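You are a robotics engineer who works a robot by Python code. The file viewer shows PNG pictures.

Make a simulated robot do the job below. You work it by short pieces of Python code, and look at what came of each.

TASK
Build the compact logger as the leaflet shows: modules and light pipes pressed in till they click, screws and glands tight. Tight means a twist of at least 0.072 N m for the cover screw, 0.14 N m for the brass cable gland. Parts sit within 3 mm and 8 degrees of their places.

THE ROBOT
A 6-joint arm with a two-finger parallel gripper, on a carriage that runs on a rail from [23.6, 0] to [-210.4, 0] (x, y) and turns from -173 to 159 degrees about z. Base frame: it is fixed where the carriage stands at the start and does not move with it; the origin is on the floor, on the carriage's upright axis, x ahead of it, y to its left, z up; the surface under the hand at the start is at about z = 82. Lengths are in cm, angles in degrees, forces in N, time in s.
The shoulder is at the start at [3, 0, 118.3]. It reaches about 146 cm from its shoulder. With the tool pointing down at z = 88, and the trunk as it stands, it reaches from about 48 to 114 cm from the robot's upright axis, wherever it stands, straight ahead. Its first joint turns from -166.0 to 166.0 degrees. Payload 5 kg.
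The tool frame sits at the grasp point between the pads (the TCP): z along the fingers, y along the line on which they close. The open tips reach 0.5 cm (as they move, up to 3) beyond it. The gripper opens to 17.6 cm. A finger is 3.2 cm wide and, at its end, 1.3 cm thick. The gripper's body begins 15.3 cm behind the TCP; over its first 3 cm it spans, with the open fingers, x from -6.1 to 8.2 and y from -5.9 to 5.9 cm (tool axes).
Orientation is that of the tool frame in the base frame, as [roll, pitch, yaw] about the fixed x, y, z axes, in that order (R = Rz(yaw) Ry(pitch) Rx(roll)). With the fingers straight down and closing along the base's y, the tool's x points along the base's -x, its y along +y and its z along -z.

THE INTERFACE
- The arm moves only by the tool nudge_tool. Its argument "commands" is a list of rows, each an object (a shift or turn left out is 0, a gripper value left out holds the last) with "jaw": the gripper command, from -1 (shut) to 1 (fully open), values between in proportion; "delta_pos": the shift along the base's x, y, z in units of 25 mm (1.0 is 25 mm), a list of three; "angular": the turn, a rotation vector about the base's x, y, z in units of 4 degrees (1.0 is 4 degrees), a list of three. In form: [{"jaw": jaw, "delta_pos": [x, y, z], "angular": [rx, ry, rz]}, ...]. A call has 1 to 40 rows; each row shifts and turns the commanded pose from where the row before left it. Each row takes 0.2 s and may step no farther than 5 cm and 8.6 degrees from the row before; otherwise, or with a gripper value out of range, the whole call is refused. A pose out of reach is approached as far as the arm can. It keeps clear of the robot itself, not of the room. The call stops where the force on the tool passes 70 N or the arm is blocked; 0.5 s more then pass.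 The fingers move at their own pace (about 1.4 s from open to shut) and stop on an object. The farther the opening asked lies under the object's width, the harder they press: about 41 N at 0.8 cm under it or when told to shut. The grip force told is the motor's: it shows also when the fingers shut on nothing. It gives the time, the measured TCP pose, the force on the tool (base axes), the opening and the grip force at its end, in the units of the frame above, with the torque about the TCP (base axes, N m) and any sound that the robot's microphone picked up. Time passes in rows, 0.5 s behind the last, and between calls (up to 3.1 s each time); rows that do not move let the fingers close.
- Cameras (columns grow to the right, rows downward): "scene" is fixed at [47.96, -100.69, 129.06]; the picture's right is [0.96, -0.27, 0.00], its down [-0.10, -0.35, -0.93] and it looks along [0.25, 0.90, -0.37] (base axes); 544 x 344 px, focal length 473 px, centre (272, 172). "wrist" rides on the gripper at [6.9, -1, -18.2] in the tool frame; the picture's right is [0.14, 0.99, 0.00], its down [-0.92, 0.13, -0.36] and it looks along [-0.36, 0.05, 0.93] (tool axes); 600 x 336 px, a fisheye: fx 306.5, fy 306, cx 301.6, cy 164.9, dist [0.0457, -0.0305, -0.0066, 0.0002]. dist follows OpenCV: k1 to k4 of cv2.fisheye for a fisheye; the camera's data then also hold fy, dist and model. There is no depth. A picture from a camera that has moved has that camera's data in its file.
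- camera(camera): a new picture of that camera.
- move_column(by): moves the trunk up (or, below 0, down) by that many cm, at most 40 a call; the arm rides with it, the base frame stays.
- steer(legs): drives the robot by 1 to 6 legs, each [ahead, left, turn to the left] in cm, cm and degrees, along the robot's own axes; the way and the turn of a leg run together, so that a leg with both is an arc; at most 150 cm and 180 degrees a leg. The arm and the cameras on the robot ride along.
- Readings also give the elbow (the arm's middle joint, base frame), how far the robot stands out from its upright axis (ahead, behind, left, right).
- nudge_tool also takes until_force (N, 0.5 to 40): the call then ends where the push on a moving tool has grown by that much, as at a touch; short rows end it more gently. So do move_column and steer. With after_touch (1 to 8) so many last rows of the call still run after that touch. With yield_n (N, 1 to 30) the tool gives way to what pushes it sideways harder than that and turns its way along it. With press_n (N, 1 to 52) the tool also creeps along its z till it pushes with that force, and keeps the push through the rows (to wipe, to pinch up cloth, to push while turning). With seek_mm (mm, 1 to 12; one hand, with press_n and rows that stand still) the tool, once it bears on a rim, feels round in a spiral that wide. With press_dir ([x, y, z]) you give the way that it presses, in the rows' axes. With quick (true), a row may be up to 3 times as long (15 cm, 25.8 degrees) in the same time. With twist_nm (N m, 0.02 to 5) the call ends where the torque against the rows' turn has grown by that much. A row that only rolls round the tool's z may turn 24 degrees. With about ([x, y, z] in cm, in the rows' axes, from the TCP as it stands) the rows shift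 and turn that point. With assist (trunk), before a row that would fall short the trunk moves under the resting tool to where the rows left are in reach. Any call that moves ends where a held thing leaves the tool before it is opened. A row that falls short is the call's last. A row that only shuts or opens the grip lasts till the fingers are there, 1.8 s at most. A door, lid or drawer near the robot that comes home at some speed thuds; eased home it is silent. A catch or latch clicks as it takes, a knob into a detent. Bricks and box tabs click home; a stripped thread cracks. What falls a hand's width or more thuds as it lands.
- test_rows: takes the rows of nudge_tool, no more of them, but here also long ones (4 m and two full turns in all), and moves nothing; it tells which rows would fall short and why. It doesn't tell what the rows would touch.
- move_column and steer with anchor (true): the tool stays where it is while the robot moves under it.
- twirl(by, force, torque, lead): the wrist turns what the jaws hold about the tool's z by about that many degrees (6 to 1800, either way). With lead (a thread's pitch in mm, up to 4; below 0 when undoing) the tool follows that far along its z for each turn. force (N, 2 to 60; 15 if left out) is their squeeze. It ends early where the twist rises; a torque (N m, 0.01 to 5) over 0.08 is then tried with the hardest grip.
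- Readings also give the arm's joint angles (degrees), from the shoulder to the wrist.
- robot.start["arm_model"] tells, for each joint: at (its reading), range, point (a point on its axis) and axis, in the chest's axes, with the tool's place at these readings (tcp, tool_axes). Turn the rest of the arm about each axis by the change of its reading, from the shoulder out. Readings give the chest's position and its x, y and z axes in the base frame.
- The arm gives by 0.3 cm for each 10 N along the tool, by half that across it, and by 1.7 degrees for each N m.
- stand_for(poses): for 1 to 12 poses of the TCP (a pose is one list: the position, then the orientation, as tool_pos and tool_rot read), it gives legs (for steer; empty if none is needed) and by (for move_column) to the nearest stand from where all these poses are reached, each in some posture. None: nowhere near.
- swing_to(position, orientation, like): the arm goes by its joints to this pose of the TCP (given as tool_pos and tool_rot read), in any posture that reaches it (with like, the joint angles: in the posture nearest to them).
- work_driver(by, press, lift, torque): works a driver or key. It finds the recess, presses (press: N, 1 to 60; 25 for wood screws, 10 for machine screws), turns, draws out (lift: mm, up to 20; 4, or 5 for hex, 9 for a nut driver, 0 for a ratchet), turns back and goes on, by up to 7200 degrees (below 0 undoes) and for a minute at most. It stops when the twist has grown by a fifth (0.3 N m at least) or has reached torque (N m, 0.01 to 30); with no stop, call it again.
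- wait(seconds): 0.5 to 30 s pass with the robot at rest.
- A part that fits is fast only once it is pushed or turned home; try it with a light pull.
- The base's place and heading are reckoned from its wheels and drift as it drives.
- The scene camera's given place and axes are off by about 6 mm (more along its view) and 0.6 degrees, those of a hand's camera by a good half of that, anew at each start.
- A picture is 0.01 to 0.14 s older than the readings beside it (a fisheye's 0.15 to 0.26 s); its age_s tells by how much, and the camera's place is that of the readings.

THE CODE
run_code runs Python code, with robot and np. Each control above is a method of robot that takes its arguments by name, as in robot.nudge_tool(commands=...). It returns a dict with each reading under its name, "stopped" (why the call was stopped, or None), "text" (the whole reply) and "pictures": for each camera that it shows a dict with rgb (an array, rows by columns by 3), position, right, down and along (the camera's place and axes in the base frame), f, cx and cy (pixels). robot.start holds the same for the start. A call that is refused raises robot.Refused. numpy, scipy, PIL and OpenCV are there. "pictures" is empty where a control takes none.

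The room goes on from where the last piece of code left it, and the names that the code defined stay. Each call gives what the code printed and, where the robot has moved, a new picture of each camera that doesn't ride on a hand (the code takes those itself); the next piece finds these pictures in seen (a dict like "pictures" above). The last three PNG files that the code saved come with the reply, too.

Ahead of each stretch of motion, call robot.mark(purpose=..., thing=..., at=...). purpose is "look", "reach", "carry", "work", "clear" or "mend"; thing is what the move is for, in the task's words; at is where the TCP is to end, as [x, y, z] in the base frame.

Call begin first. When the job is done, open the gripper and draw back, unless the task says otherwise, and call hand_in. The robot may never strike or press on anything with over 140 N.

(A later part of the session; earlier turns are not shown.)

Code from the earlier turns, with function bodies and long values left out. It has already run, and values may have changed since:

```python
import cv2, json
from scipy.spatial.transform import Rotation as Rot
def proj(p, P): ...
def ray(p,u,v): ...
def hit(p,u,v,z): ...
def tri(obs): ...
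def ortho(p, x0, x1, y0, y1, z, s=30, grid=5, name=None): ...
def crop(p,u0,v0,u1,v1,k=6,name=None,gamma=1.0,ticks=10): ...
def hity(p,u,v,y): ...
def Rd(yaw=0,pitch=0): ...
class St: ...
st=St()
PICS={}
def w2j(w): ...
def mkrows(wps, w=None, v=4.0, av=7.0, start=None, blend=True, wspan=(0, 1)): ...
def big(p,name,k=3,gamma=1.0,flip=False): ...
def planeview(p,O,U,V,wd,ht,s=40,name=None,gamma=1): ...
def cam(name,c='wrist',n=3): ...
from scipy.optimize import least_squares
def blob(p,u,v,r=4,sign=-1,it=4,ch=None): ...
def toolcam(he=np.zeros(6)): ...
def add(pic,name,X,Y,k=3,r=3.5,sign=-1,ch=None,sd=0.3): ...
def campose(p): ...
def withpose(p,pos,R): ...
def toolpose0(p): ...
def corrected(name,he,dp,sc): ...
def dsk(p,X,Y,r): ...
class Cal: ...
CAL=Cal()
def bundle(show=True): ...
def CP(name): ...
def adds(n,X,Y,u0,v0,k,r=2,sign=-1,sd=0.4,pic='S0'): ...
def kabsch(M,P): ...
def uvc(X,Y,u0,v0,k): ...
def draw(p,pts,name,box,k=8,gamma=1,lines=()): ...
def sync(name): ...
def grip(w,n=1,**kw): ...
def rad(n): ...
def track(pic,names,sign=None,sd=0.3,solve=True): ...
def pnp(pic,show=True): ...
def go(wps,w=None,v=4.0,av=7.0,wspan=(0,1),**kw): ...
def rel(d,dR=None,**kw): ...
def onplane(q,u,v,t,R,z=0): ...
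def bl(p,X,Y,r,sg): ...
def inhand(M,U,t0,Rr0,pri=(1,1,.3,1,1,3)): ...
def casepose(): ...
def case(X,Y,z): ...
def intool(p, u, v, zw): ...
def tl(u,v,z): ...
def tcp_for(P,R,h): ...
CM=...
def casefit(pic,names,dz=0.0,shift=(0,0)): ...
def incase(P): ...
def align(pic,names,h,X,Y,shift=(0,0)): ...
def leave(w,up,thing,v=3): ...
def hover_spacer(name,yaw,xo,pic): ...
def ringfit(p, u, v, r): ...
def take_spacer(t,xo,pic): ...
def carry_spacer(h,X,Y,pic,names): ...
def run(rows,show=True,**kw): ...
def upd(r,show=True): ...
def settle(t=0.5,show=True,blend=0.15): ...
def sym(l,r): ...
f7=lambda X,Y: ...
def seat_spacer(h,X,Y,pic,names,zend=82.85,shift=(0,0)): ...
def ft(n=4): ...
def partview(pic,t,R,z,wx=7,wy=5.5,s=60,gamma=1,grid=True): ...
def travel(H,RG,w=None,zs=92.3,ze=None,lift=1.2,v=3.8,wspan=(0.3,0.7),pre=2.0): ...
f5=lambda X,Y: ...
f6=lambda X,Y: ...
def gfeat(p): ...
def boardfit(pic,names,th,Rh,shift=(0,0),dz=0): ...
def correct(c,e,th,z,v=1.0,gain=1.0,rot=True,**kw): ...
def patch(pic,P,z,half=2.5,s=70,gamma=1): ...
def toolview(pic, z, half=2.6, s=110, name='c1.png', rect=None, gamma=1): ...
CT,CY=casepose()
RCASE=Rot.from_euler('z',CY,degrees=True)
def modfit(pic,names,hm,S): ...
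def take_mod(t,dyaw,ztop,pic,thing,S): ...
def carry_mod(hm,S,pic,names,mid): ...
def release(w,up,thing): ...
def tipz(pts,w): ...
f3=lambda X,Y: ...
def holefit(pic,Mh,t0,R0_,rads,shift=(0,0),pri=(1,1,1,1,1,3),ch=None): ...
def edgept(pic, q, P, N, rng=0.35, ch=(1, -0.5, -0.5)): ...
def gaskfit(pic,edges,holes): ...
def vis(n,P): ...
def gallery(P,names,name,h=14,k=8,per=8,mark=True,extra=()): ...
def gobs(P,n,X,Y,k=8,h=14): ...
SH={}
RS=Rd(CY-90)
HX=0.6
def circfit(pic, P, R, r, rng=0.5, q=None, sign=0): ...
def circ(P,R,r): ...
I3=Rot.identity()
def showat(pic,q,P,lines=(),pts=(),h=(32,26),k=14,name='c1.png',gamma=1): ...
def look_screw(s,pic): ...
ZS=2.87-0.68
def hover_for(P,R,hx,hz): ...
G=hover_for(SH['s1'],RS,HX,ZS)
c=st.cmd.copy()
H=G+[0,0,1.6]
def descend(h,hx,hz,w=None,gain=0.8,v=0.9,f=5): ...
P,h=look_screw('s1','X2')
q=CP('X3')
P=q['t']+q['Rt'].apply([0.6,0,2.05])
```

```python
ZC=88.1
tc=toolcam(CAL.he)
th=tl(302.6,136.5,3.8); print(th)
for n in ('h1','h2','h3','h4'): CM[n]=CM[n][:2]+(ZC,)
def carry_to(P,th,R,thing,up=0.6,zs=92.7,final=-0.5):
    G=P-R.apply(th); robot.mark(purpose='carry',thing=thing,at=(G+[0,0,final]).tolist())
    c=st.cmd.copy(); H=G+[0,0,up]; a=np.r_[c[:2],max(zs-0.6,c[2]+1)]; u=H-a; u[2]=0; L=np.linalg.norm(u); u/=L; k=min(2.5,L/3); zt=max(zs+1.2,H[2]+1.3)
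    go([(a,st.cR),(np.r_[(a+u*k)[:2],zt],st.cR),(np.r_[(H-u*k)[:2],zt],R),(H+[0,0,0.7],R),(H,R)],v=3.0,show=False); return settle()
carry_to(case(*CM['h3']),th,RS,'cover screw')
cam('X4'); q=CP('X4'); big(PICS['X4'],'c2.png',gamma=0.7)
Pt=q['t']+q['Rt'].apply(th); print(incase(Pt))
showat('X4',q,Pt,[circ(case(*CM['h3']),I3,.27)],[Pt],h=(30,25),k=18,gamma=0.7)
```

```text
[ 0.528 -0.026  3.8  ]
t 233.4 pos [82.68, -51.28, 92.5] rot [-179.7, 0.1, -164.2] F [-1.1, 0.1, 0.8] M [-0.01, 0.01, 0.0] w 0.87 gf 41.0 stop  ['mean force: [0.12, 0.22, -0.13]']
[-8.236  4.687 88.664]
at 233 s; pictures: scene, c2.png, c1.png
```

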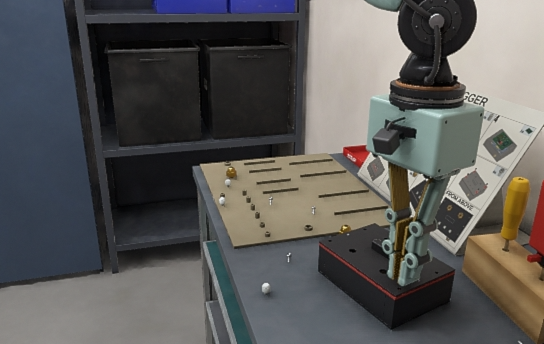

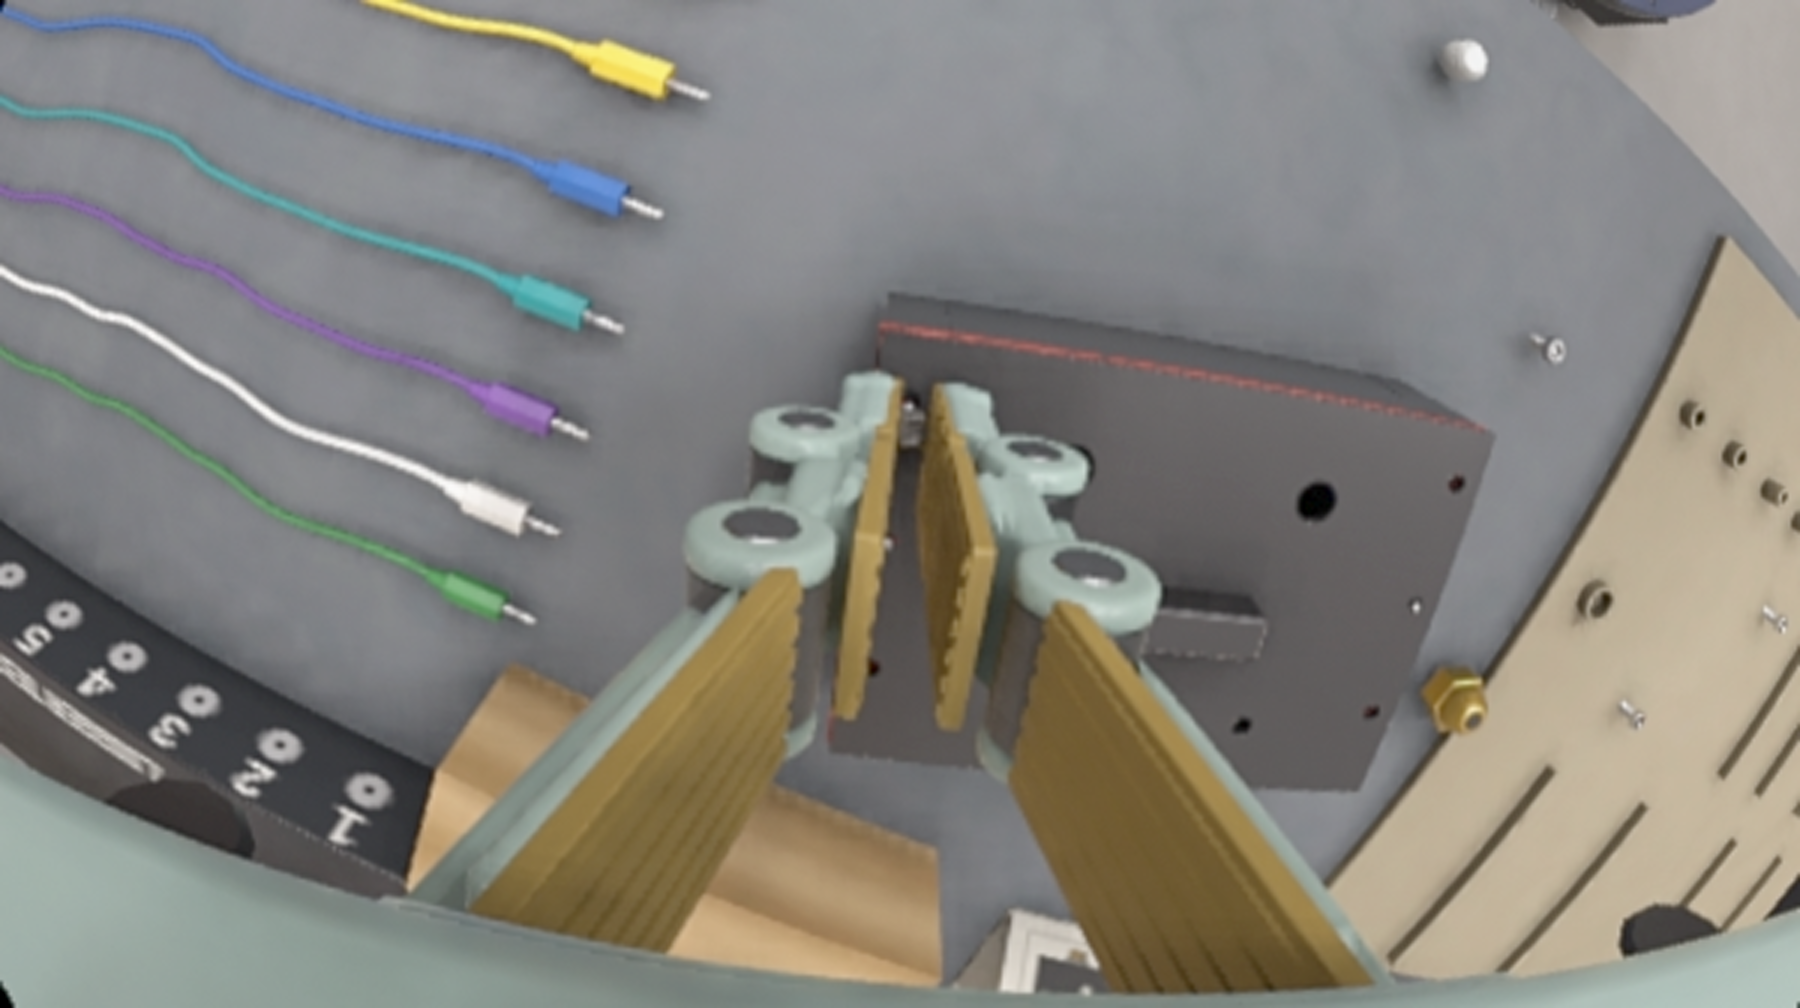

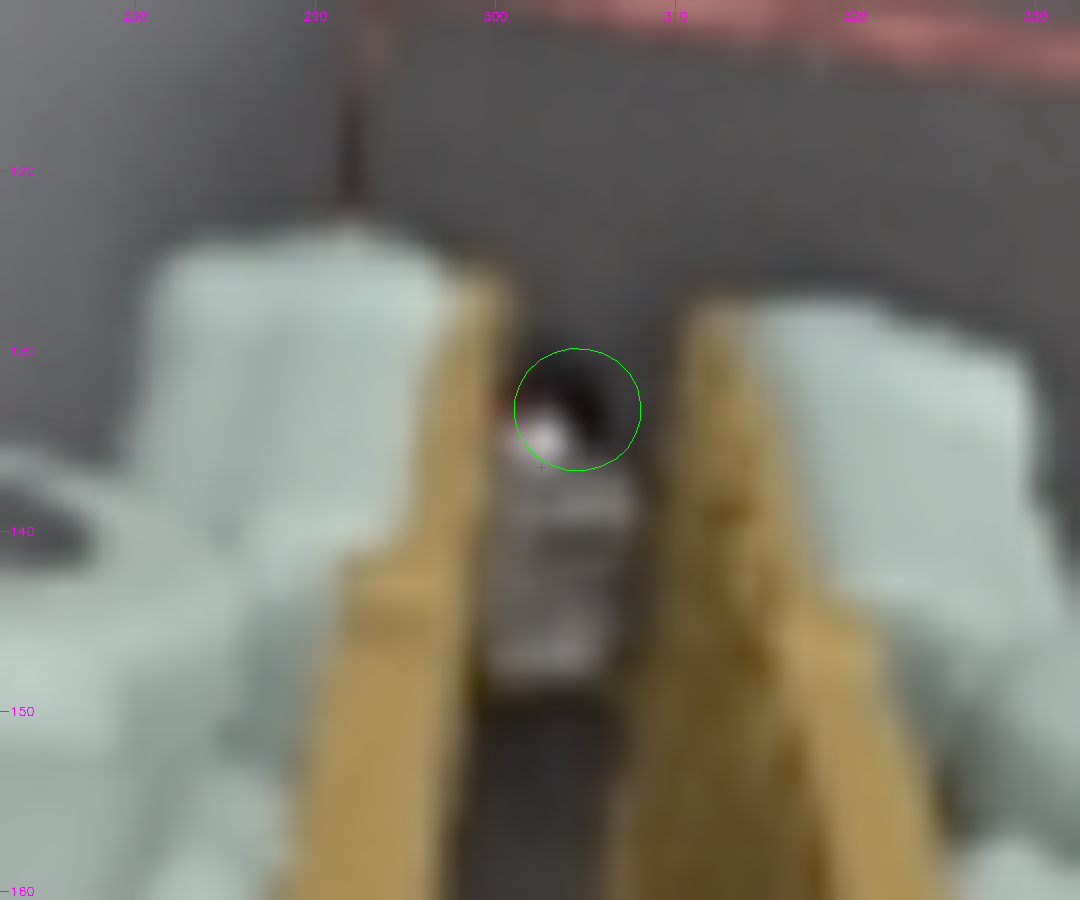

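```python
CM.update(G1=(3.6,3.6,ZC),G2=(-3.6,3.6,ZC),L1=(3.6,-4.0,ZC),L2=(0,-4.0,ZC),L3=(-3.6,-4.0,ZC))
RAD=dict(h=.26,G=.6,L=.3,d=.15)
def coverfit(pic,names,extra=(),shift=(0,0)):
    q=CP(pic); P=[];Uv=[];sd=[]
    for n in names:
        X=case(*CM[n]); u,v=proj(q,X)+shift; r=RAD[n[0]]*q['f']/np.linalg.norm(X-q['position'])+1.8
        P.append(X); Uv.append(blob(PICS[pic],u,v,r,1 if n[0]=='d' else -1)); sd.append(.6 if n[0]=='d' else .35)
    for n,u,v in extra: P.append(case(*CM[n])); Uv.append((u,v)); sd.append(.3); names=list(names)+[n]
    P=np.array(P);Uv=np.array(Uv);sd=np.array(sd)[:,None]
    f=lambda dp:np.r_[dp/[.15,.15,.07,.12,.12,.2],((proj(corrected(pic,CAL.he,dp,CAL.sc),P)-Uv)/sd).ravel()]
    s=least_squares(f,np.zeros(6),loss='soft_l1'); CAL.dp[pic]=s.x; q=CP(pic)
    print(pic,'dp',s.x,'res',dict(zip(names,(proj(q,P)-Uv).round(1).tolist())))
    return q
q=coverfit('X4',['h1','h2','G1','L1','d1'])
Pt=q['t']+q['Rt'].apply(th); print(incase(Pt), proj(q,case(*CM['h3'])))
q=coverfit('X4',['h1','h2','G1','L1','d1'],extra=[('h3',303.2,133.9)])
Pt=q['t']+q['Rt'].apply(th); print(incase(Pt), proj(q,case(*CM['h3'])))
showat('X4',q,Pt,[circ(case(*CM['h3']),I3,.26)],[Pt],h=(20,15),k=28,gamma=0.7)
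```

```text
X4 dp [-0.01   0.121  0.003 -0.001  0.021 -0.112] res {'h1': [-0.1, -0.0], 'h2': [-0.2, 0.0], 'G1': [0.3, 0.1], 'L1': [-0.1, -0.2], 'd1': [0.7, 0.2]}
[-8.116  4.665 88.668] [303.061 132.776]
X4 dp [-0.079  0.08   0.031  0.04   0.009 -0.306] res {'h1': [-0.2, 0.0], 'h2': [-0.1, -0.0], 'G1': [0.2, 0.4], 'L1': [0.1, -0.0], 'd1': [0.7, 0.3], 'h3': [-0.1, -0.2]}
[-8.133  4.741 88.695] [303.136 133.655]
at 233 s; pictures: c1.png
```

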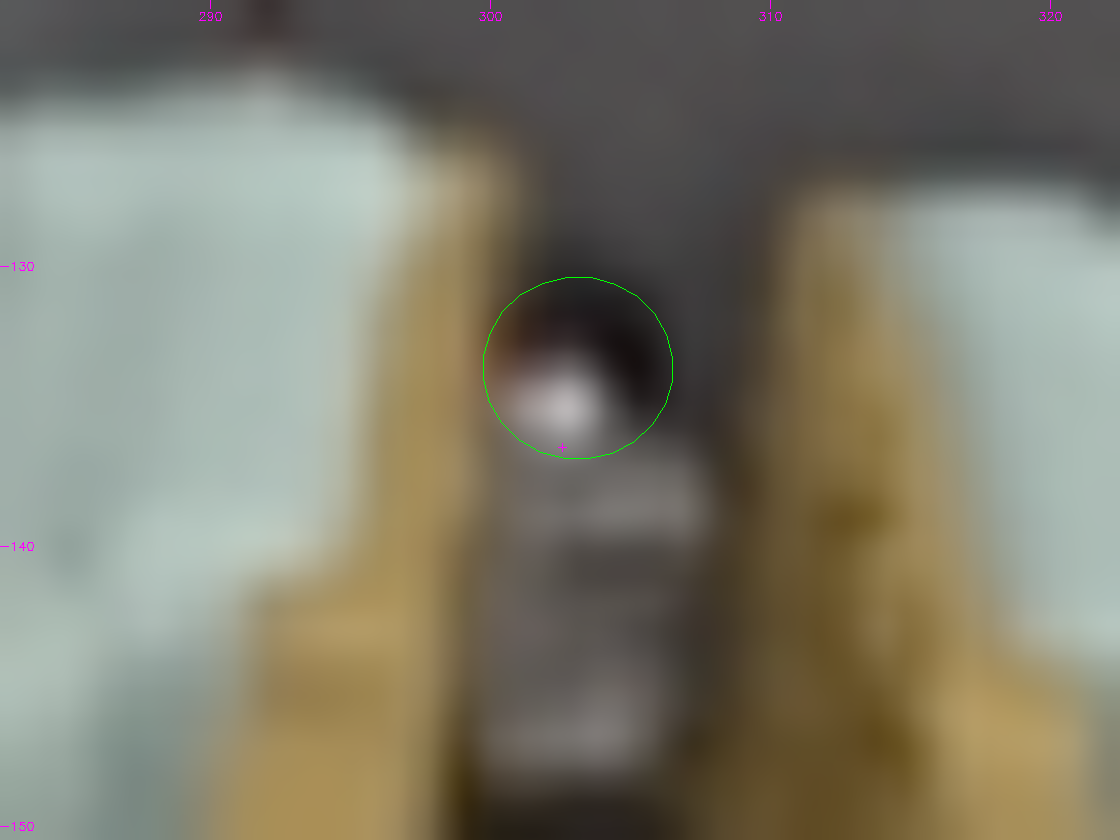

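```python
def lower(c,X,Y,dz,f=4,v=0.2,gain=0.8):
    d=RCASE.apply([(X-c[0])*gain,(Y-c[1])*gain,0]); z=st.pos[2]-dz
    go([(st.cmd+d+[0,0,-0.2],st.cR),(np.r_[(st.cmd+d)[:2],z],st.cR)],v=v,until_force=f); return settle()
z0=st.pos[2]; lower(incase(Pt),-8.1,4.8,1.45)
cam('X5'); q=coverfit('X5',['h1','h2','G1','L1','d1']); Pt=q['t']+q['Rt'].apply(th); print(incase(Pt),z0-st.pos[2])
showat('X5',q,Pt,[circ(case(*CM['h3']),I3,.26)],[Pt],h=(20,15),k=28,gamma=0.7)
```

```text
t 236.2 pos [82.66, -51.24, 90.94] rot [-179.7, 0.1, -164.2] F [-0.3, -4.2, 0.3] M [-0.07, 0.02, -0.01] w 0.87 gf 40.4 stop stopped in row 10: the force on the tool changed by as much as was ask []
t 236.8 pos [82.66, -51.24, 90.94] rot [-179.7, 0.1, -164.2] F [-0.5, -4.1, 0.0] M [-0.05, 0.01, -0.01] w 0.87 gf 40.6 stop  ['mean force: [-0.83, -3.54, -0.22]']
X5 dp [-0.034  0.034  0.003 -0.004 -0.002 -0.025] res {'h1': [-0.2, -0.0], 'h2': [-0.1, -0.1], 'G1': [0.2, -0.1], 'L1': [-0.0, 0.1], 'd1': [0.7, 0.4]}
[-8.182  4.798 87.185] 1.5600000000000023
at 237 s; pictures: scene, c1.png
```

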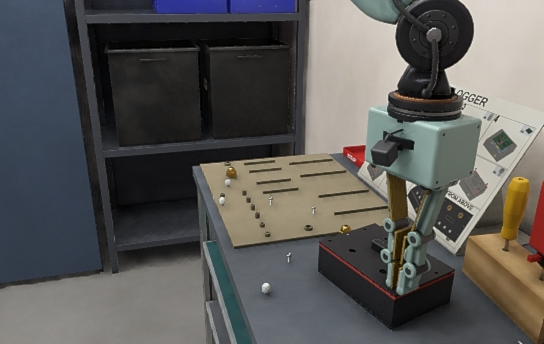

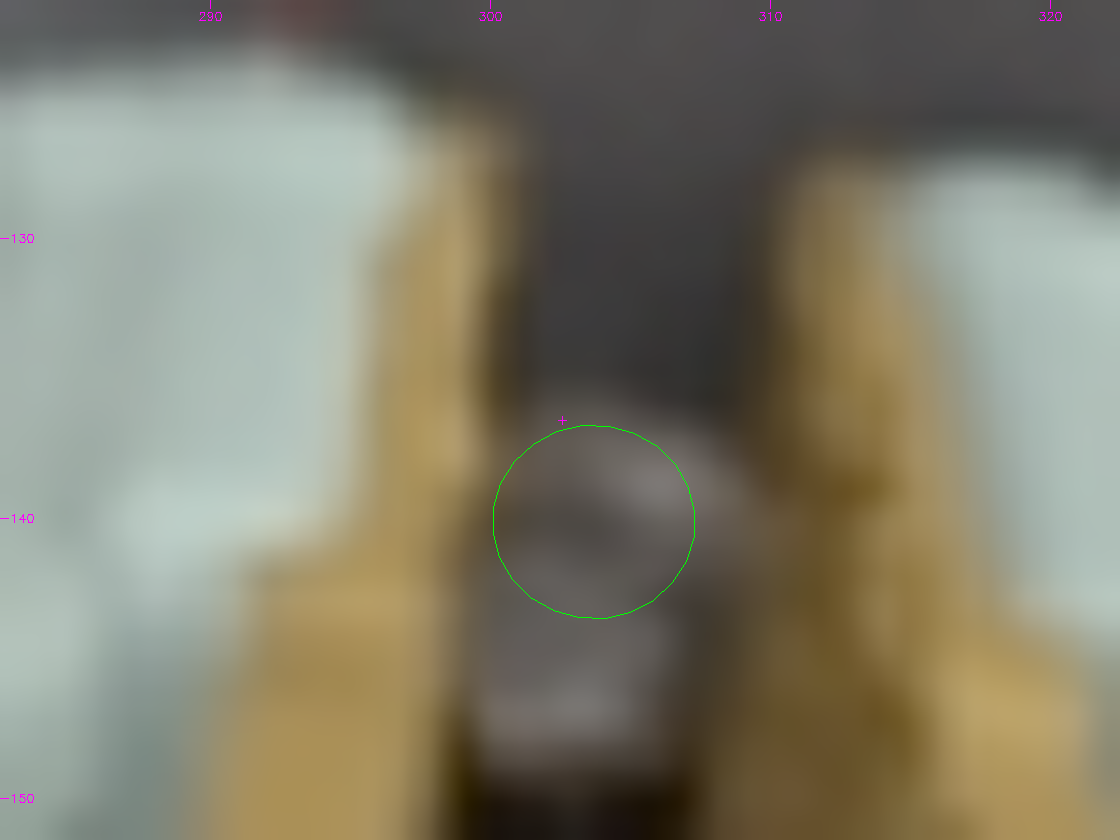

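```python
def to_screw(s,pic,R=RS,w=2.2,thing='cover screw'):
    G=hover_for(SH[s],R,HX,2.07); robot.mark(purpose='reach',thing=thing,at=G.tolist())
    c=st.cmd.copy(); H=G+[0,0,1.6]; a=np.r_[c[:2],92.6]; u=H-a; u[2]=0; L=np.linalg.norm(u); u/=L
    go([(a,st.cR),(np.r_[(a+u*2.5)[:2],93.8],st.cR),(np.r_[(H-u*1.5)[:2],93.0],R),(np.r_[H[:2],91.0],R),(H,R)],w=w,v=3.4,wspan=(0.3,0.6),show=False); settle()
    return look_screw(s,pic)
leave(1.9,3,'cover screw'); settle(); cam('X6'); q=CP('X6'); showat('X6',q,case(*CM['h3']),[circ(case(*CM['h3'])+[0,0,0.7],I3,.4)],[],h=(30,25),k=18,gamma=0.7,name='c2.png')
P,h=to_screw('s2','Y1')
crop(cam('Y1s','scene'),305,215,465,335,k=8,name='c3.png',gamma=0.6)
```

```text
t 238.1 pos [82.62, -51.19, 91.15] rot [-179.8, 0.1, -164.2] F [0.8, -0.2, 2.9] M [0.03, 0.05, -0.01] w 1.91 gf 0.1 stop  ['mean force: [0.19, -0.09, 2.4]']
t 241.3 pos [72.56, -30.59, 86.88] rot [-179.6, 0.3, -164.4] F [0.4, 0.3, -0.3] M [-0.03, 0.01, 0.01] w 2.23 gf 0.1 stop  ['mean force: [-0.57, -0.02, 0.15]']
s2 [ 72.067 -30.934  83.5  ] was [ 72.067 -30.744  83.5  ] in tool [ 0.655 -0.02   3.411] 13.843127
at 241 s; pictures: scene, c2.png, c1.png, c3.png
```

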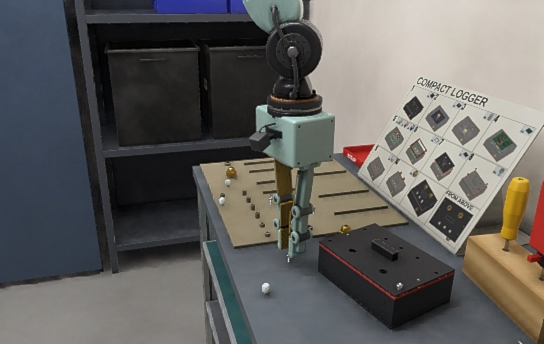

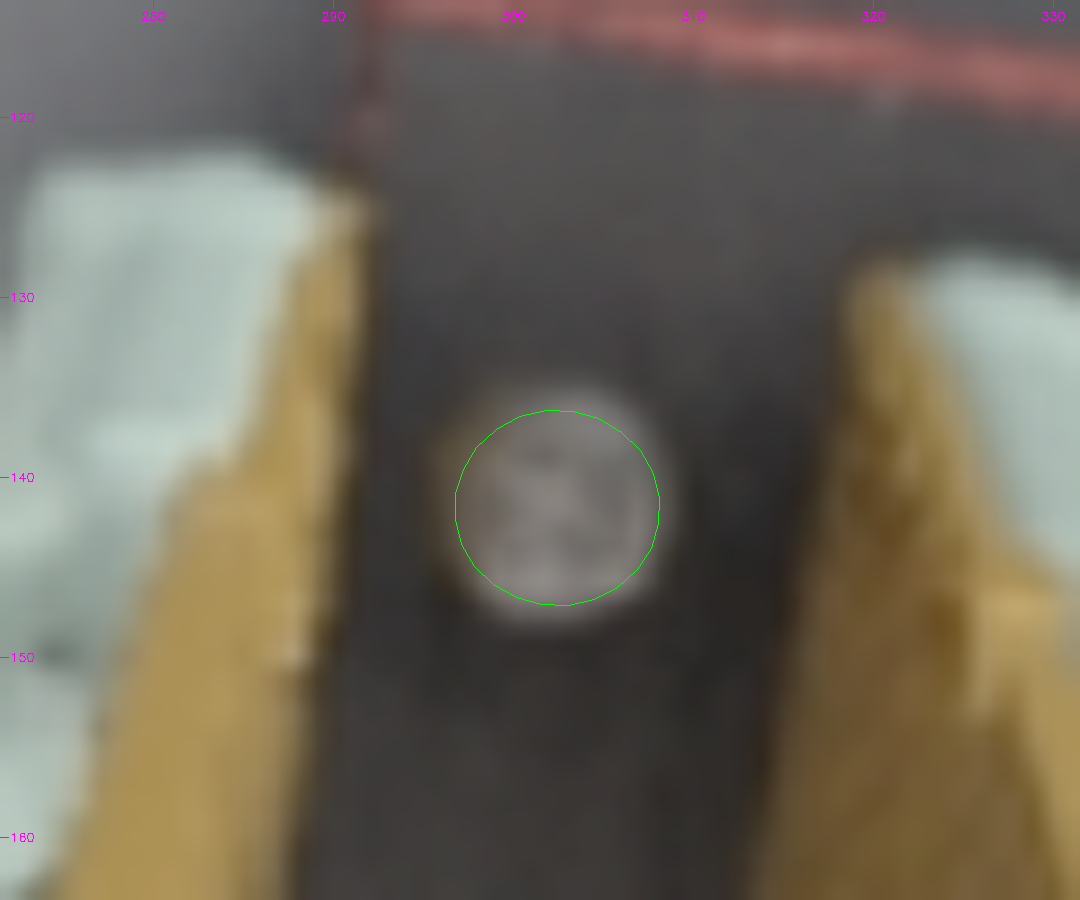

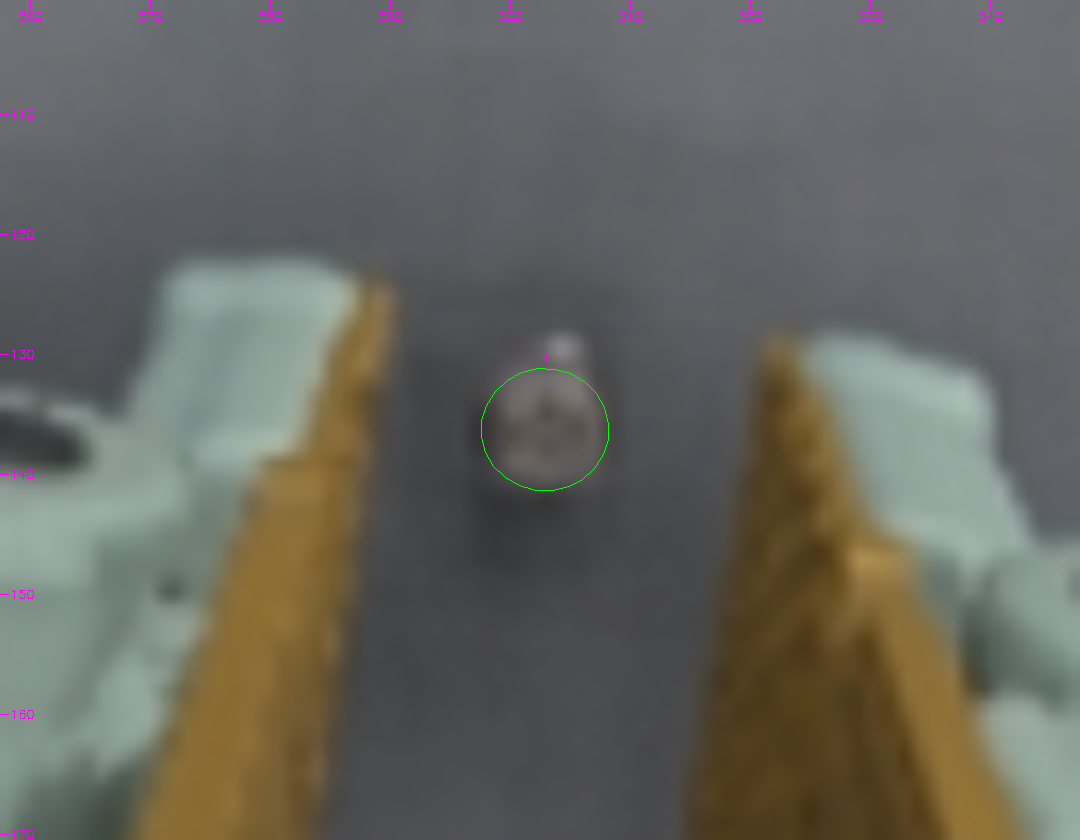

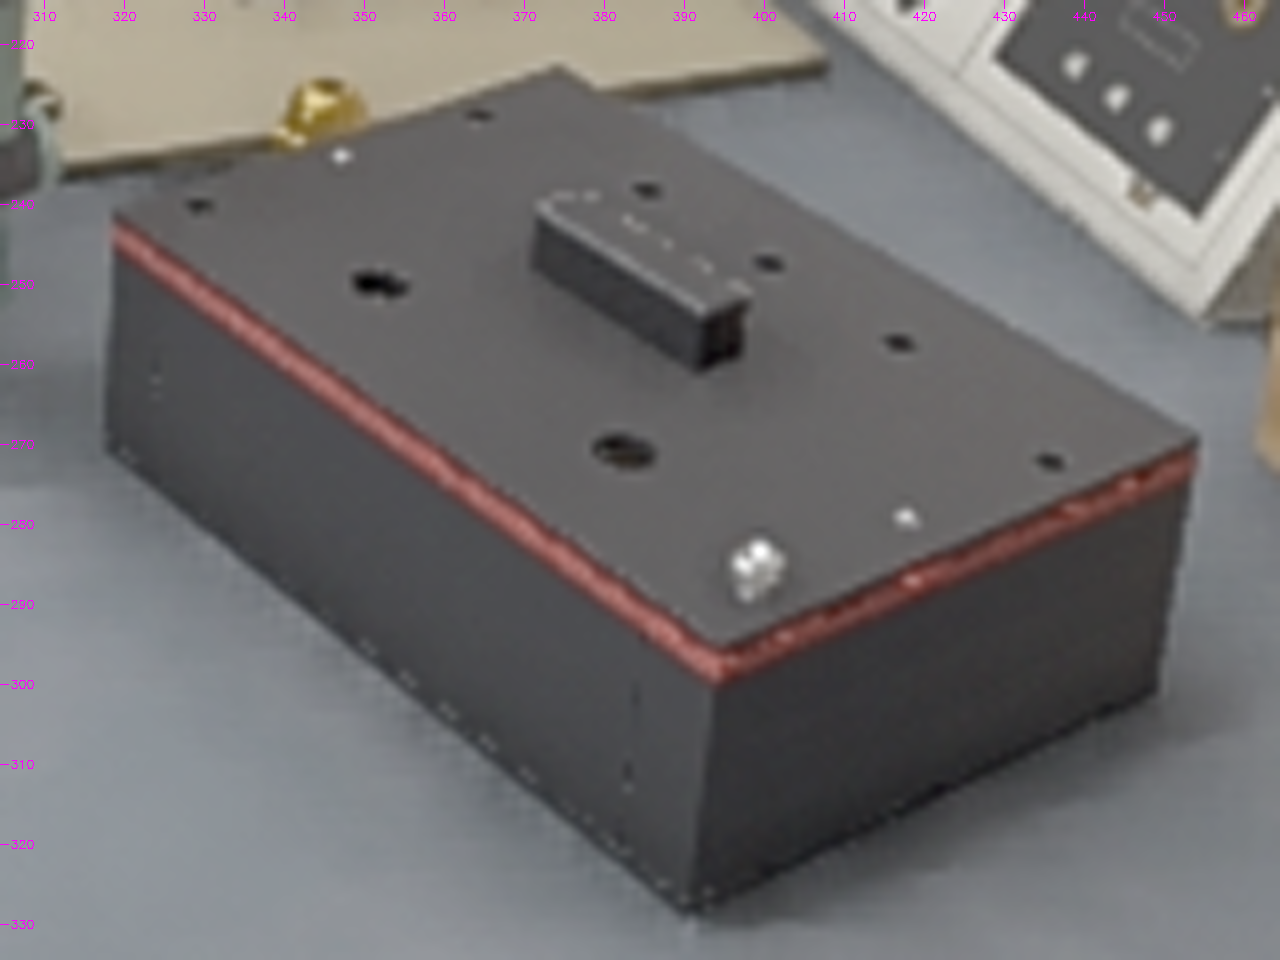

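```python
descend(h+[0,0.03,0],0.58,2.1,w=1.8)
P,h=look_screw('s2','Y2')
```

```text
t 243.3 pos [72.51, -30.54, 85.69] rot [-179.6, 0.2, -164.4] F [-0.6, -0.3, 0.3] M [-0.01, 0.01, 0.02] w 1.86 gf 0.1 stop  ['mean force: [-0.11, -0.02, 0.26]']
s2 [ 72.117 -30.864  83.5  ] was [ 72.067 -30.744  83.5  ] in tool [ 0.503 -0.146  2.167] 22.588108
at 243 s; pictures: scene, c1.png
```

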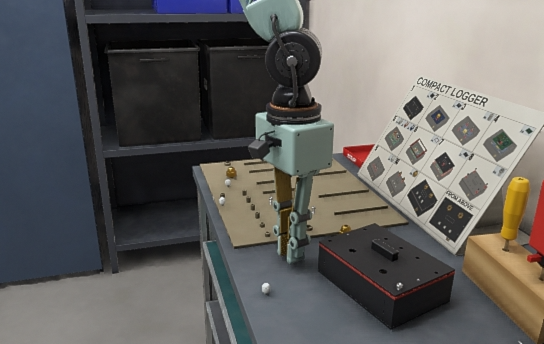

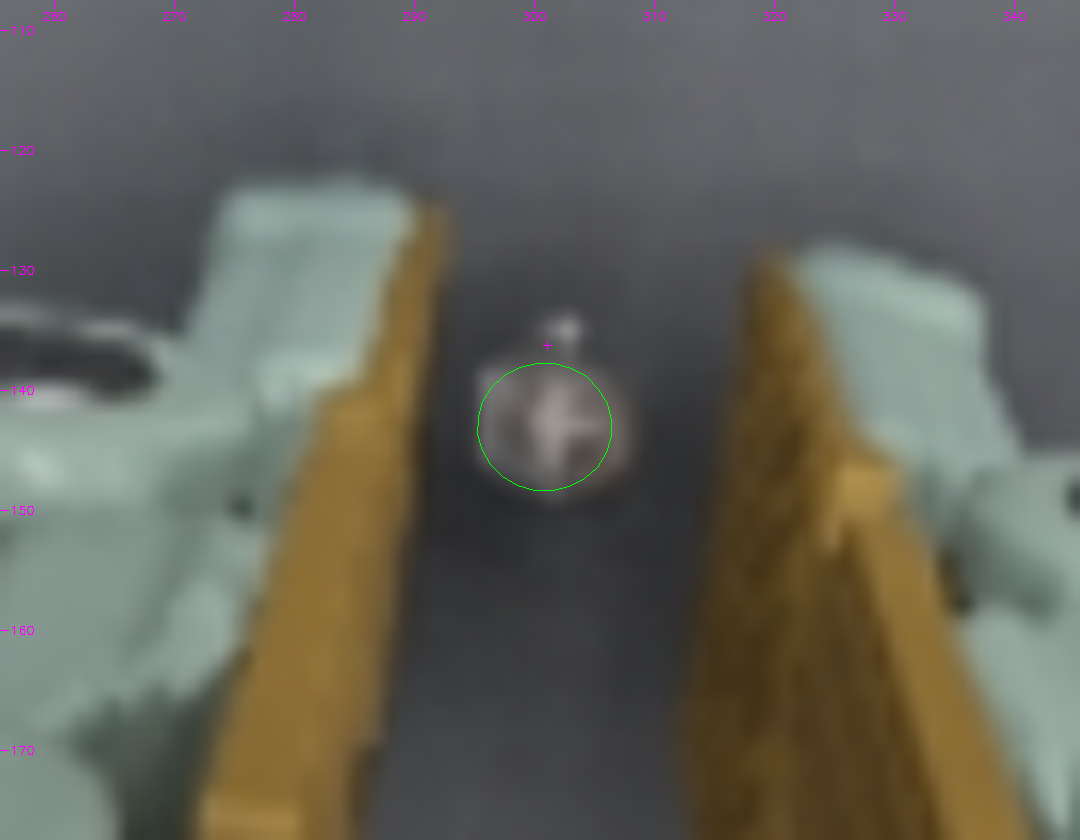

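```python
grip(0.25); settle()
cam('Y3'); q=CP('Y3'); P=q['t']+q['Rt'].apply([0.5,0,2.17]); showat('Y3',q,P,[circ(P,I3,.39)],[P-[0,0,1.7]],h=(30,25),k=18,gamma=0.7)
```

```text
t 244.1 pos [72.51, -30.54, 85.69] rot [-179.6, 0.2, -164.4] F [0.0, -0.3, -0.9] M [-0.01, 0.02, 0.03] w 0.9 gf 40.3 stop  ['mean force: [0.24, -0.19, 0.06]']
t 244.6 pos [72.51, -30.54, 85.68] rot [-179.6, 0.2, -164.4] F [0.2, -0.4, 0.4] M [0.0, -0.03, 0.0] w 0.9 gf 40.8 stop  ['mean force: [0.07, -0.03, -0.05]']
at 245 s; pictures: scene, c1.png
```

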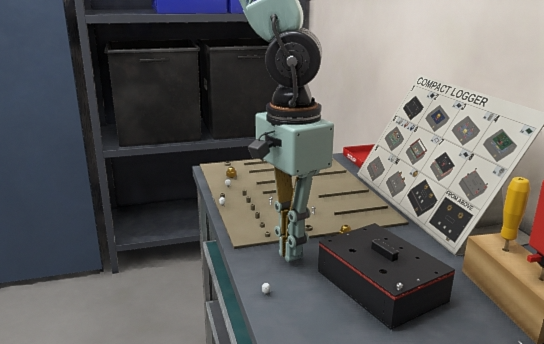

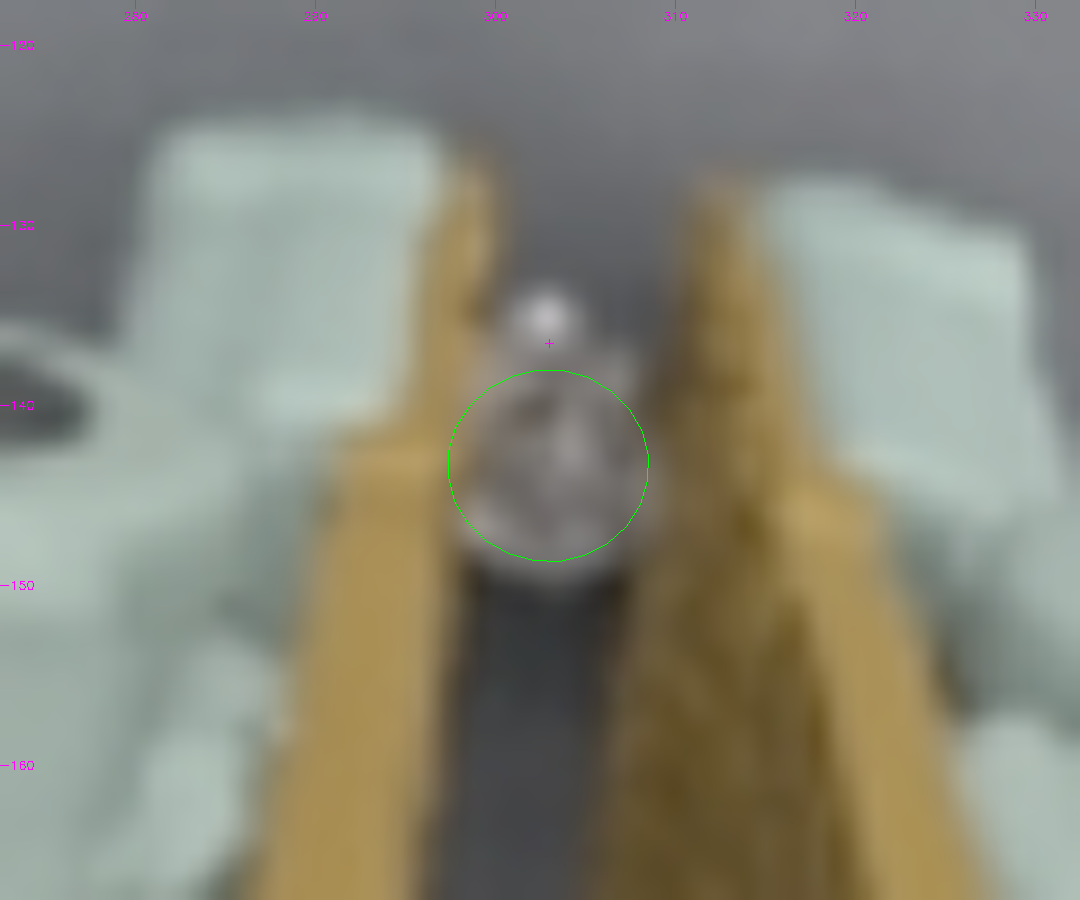

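```python
th=tl(303.0,136.6,3.87); print(th)
carry_to(case(*CM['h1'])+[0,-0.08,0],th,RS,'cover screw')
cam('Y4'); big(PICS['Y4'],'c2.png',gamma=0.7)
q=coverfit('Y4',['h4','G2','L3','d2'])
Pt=q['t']+q['Rt'].apply(th); print(incase(Pt),proj(q,case(*CM['h1'])))
showat('Y4',q,Pt,[circ(case(*CM['h1']),I3,.26)],[Pt],h=(20,15),k=28,gamma=0.7)
```

```text
[0.505 0.008 3.87 ]
t 247.2 pos [78.27, -35.74, 92.54] rot [-179.9, -0.1, -164.2] F [0.2, 0.3, -0.5] M [-0.01, 0.01, 0.01] w 0.9 gf 40.5 stop  ['mean force: [-0.1, 0.04, 0.14]']
Y4 dp [ 0.063  0.106 -0.021  0.023  0.02   0.046] res {'h4': [0.6, -0.3], 'G2': [0.0, 0.0], 'L3': [-0.2, 0.0], 'd2': [-0.4, 0.9]}
[ 8.088  4.737 88.627] [303.257 133.934]
at 247 s; pictures: scene, c2.png, c1.png
```

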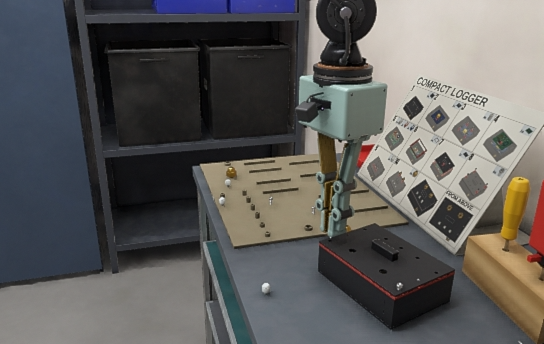

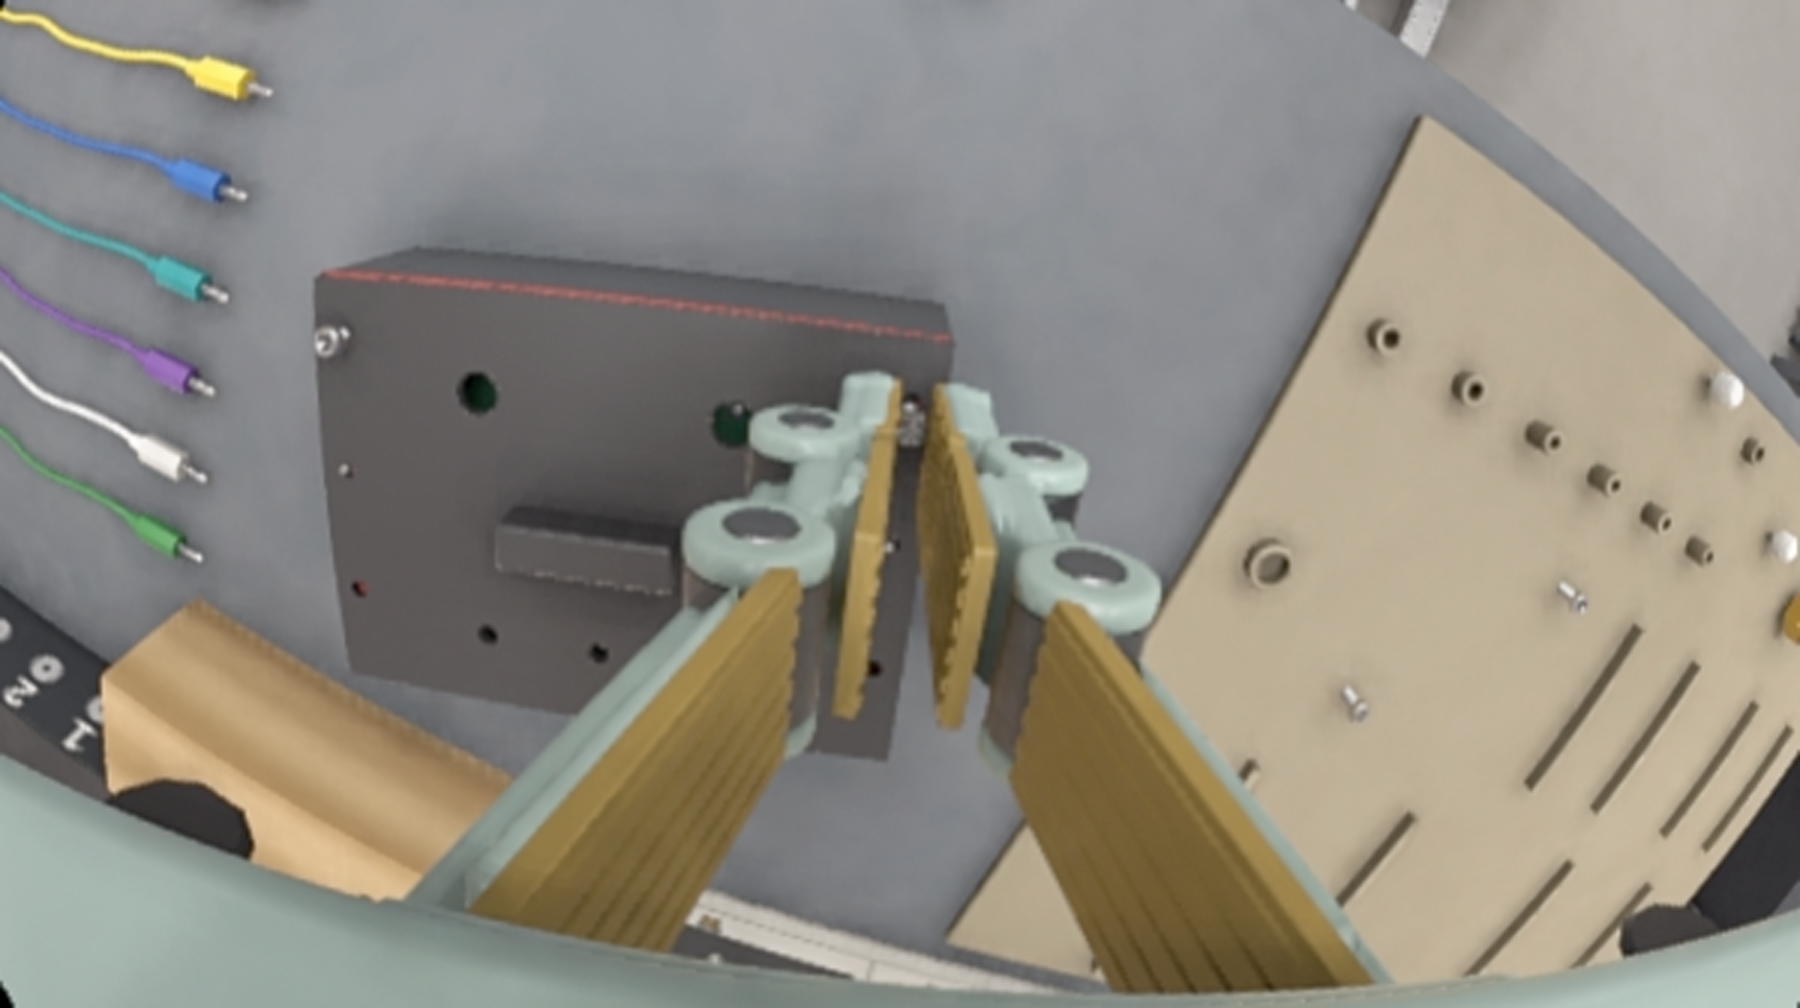

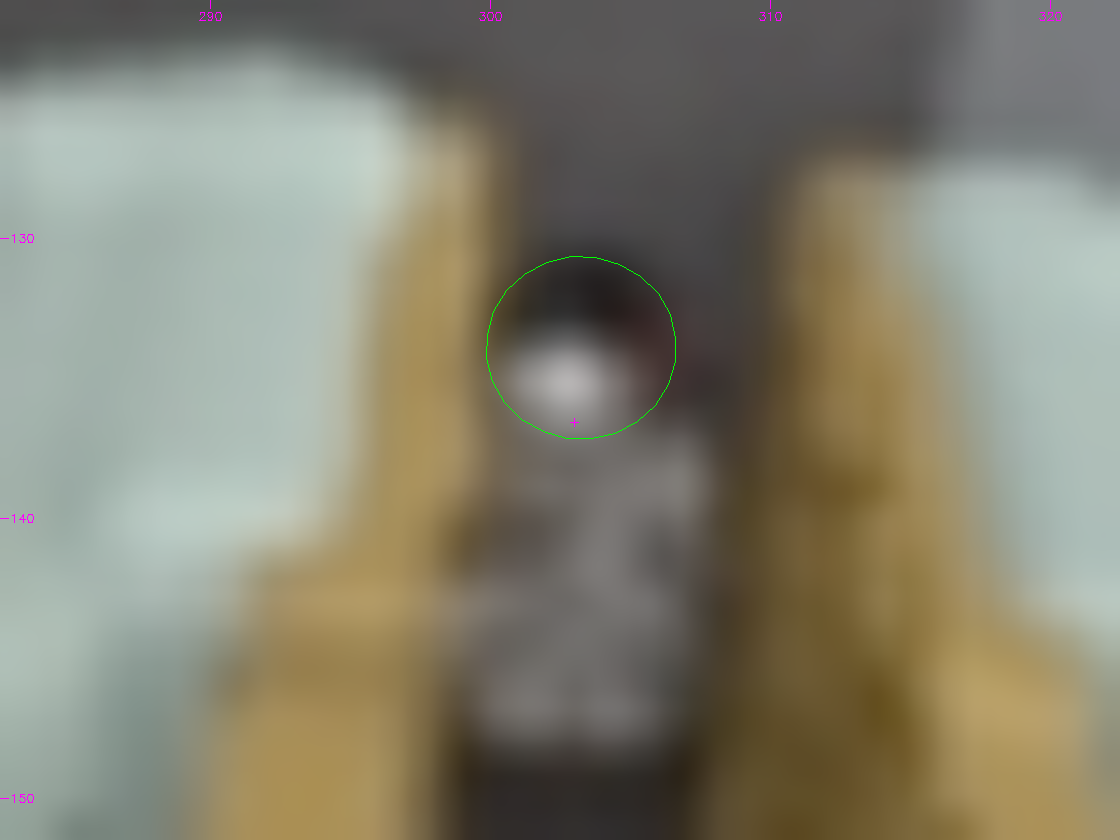

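```python
z0=st.pos[2]; lower(incase(Pt),8.1,4.8,st.pos[2]-91.28)
cam('Y5'); q=coverfit('Y5',['h4','G2','L3','d2']); Pt=q['t']+q['Rt'].apply(th); print(incase(Pt),z0-st.pos[2])
showat('Y5',q,Pt,[circ(case(*CM['h1']),I3,.26)],[Pt],h=(20,15),k=28,gamma=0.7)
```

```text
t 249.2 pos [78.25, -35.71, 91.86] rot [-180.0, -0.1, -164.2] F [0.0, 1.1, 0.1] M [0.02, -0.01, 0.01] w 0.9 gf 40.8 stop stopped in row 8: the force on the tool changed by as much as was aske []
t 249.7 pos [78.26, -35.71, 91.86] rot [-180.0, -0.1, -164.2] F [-0.9, 0.2, 0.1] M [0.01, 0.01, 0.0] w 0.9 gf 40.3 stop  ['mean force: [-0.31, 0.49, 0.35]']
Y5 dp [-0.03   0.08  -0.053  0.029  0.05   0.04 ] res {'h4': [0.3, -0.3], 'G2': [-0.1, 0.1], 'L3': [0.0, -0.1], 'd2': [-0.4, 0.5]}
[ 8.028  4.771 87.933] 0.6800000000000068
at 250 s; pictures: scene, c1.png
```

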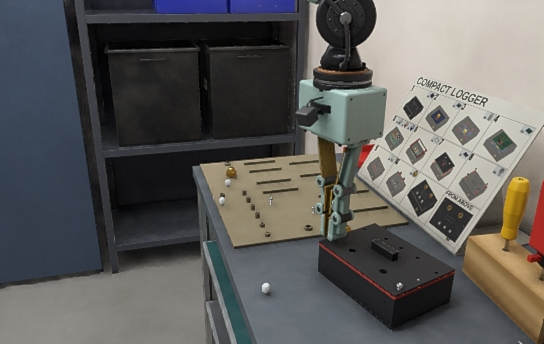

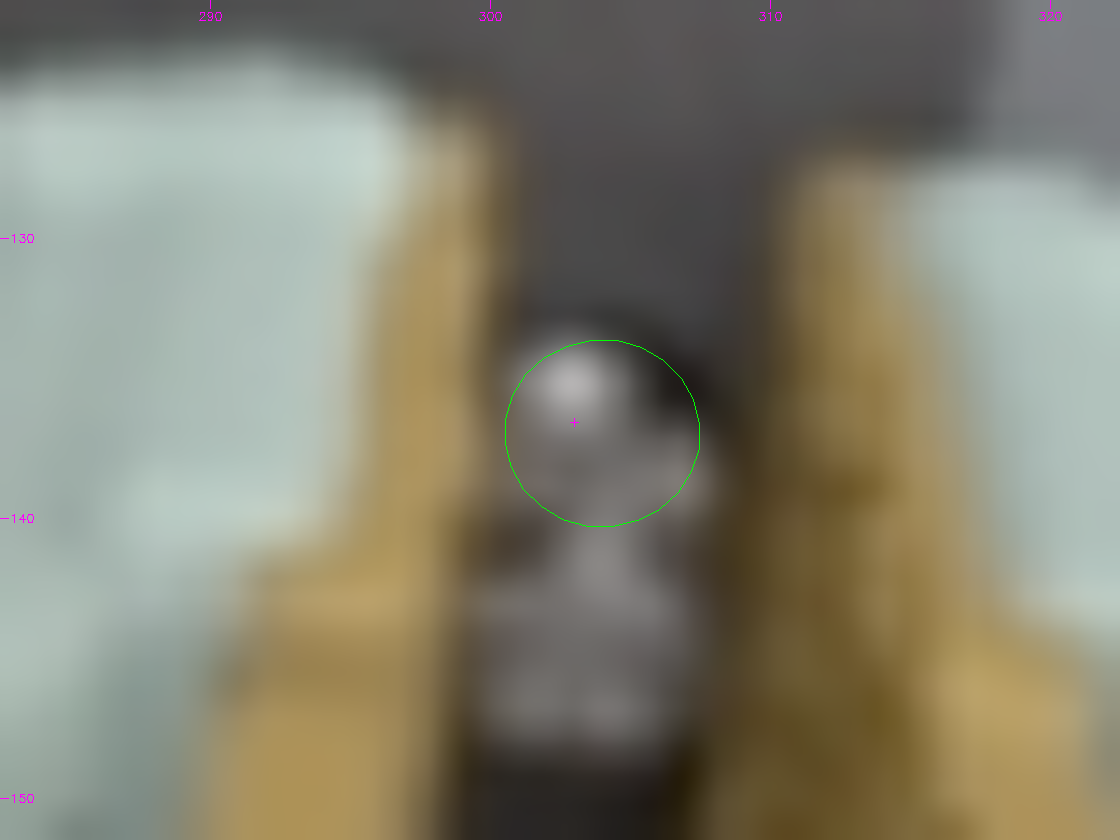

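```python
d=st.R.apply([0.05,0.11,0])
go([(st.cmd+d+[0,0,0.05],st.cR),(np.r_[(st.cmd+d)[:2],91.25],st.cR)],v=0.12,until_force=5); settle()
cam('Y6'); q=coverfit('Y6',['h4','G2','L3','d2']); Pt=q['t']+q['Rt'].apply(th); print(incase(Pt),z0-st.pos[2])
showat('Y6',q,Pt,[circ(case(*CM['h1']),I3,.26)],[Pt],h=(20,15),k=28,gamma=0.7)
```

```text
t 251.7 pos [78.18, -35.67, 91.3] rot [-180.0, -0.1, -164.2] F [-0.8, 0.4, -0.8] M [0.06, 0.03, 0.01] w 0.9 gf 40.8 stop  []
t 252.2 pos [78.18, -35.66, 91.32] rot [-179.9, -0.1, -164.2] F [0.8, -1.7, 0.0] M [-0.02, 0.0, 0.0] w 0.9 gf 40.8 stop  ['mean force: [0.26, -1.06, -0.29]']
Y6 dp [ 0.029  0.073 -0.047  0.026  0.048  0.031] res {'h4': [0.2, -0.5], 'G2': [-0.0, 0.2], 'L3': [0.0, -0.1], 'd2': [-0.3, 0.9]}
[ 8.114  4.809 87.356] 1.220000000000013
at 252 s; pictures: scene, c1.png
```

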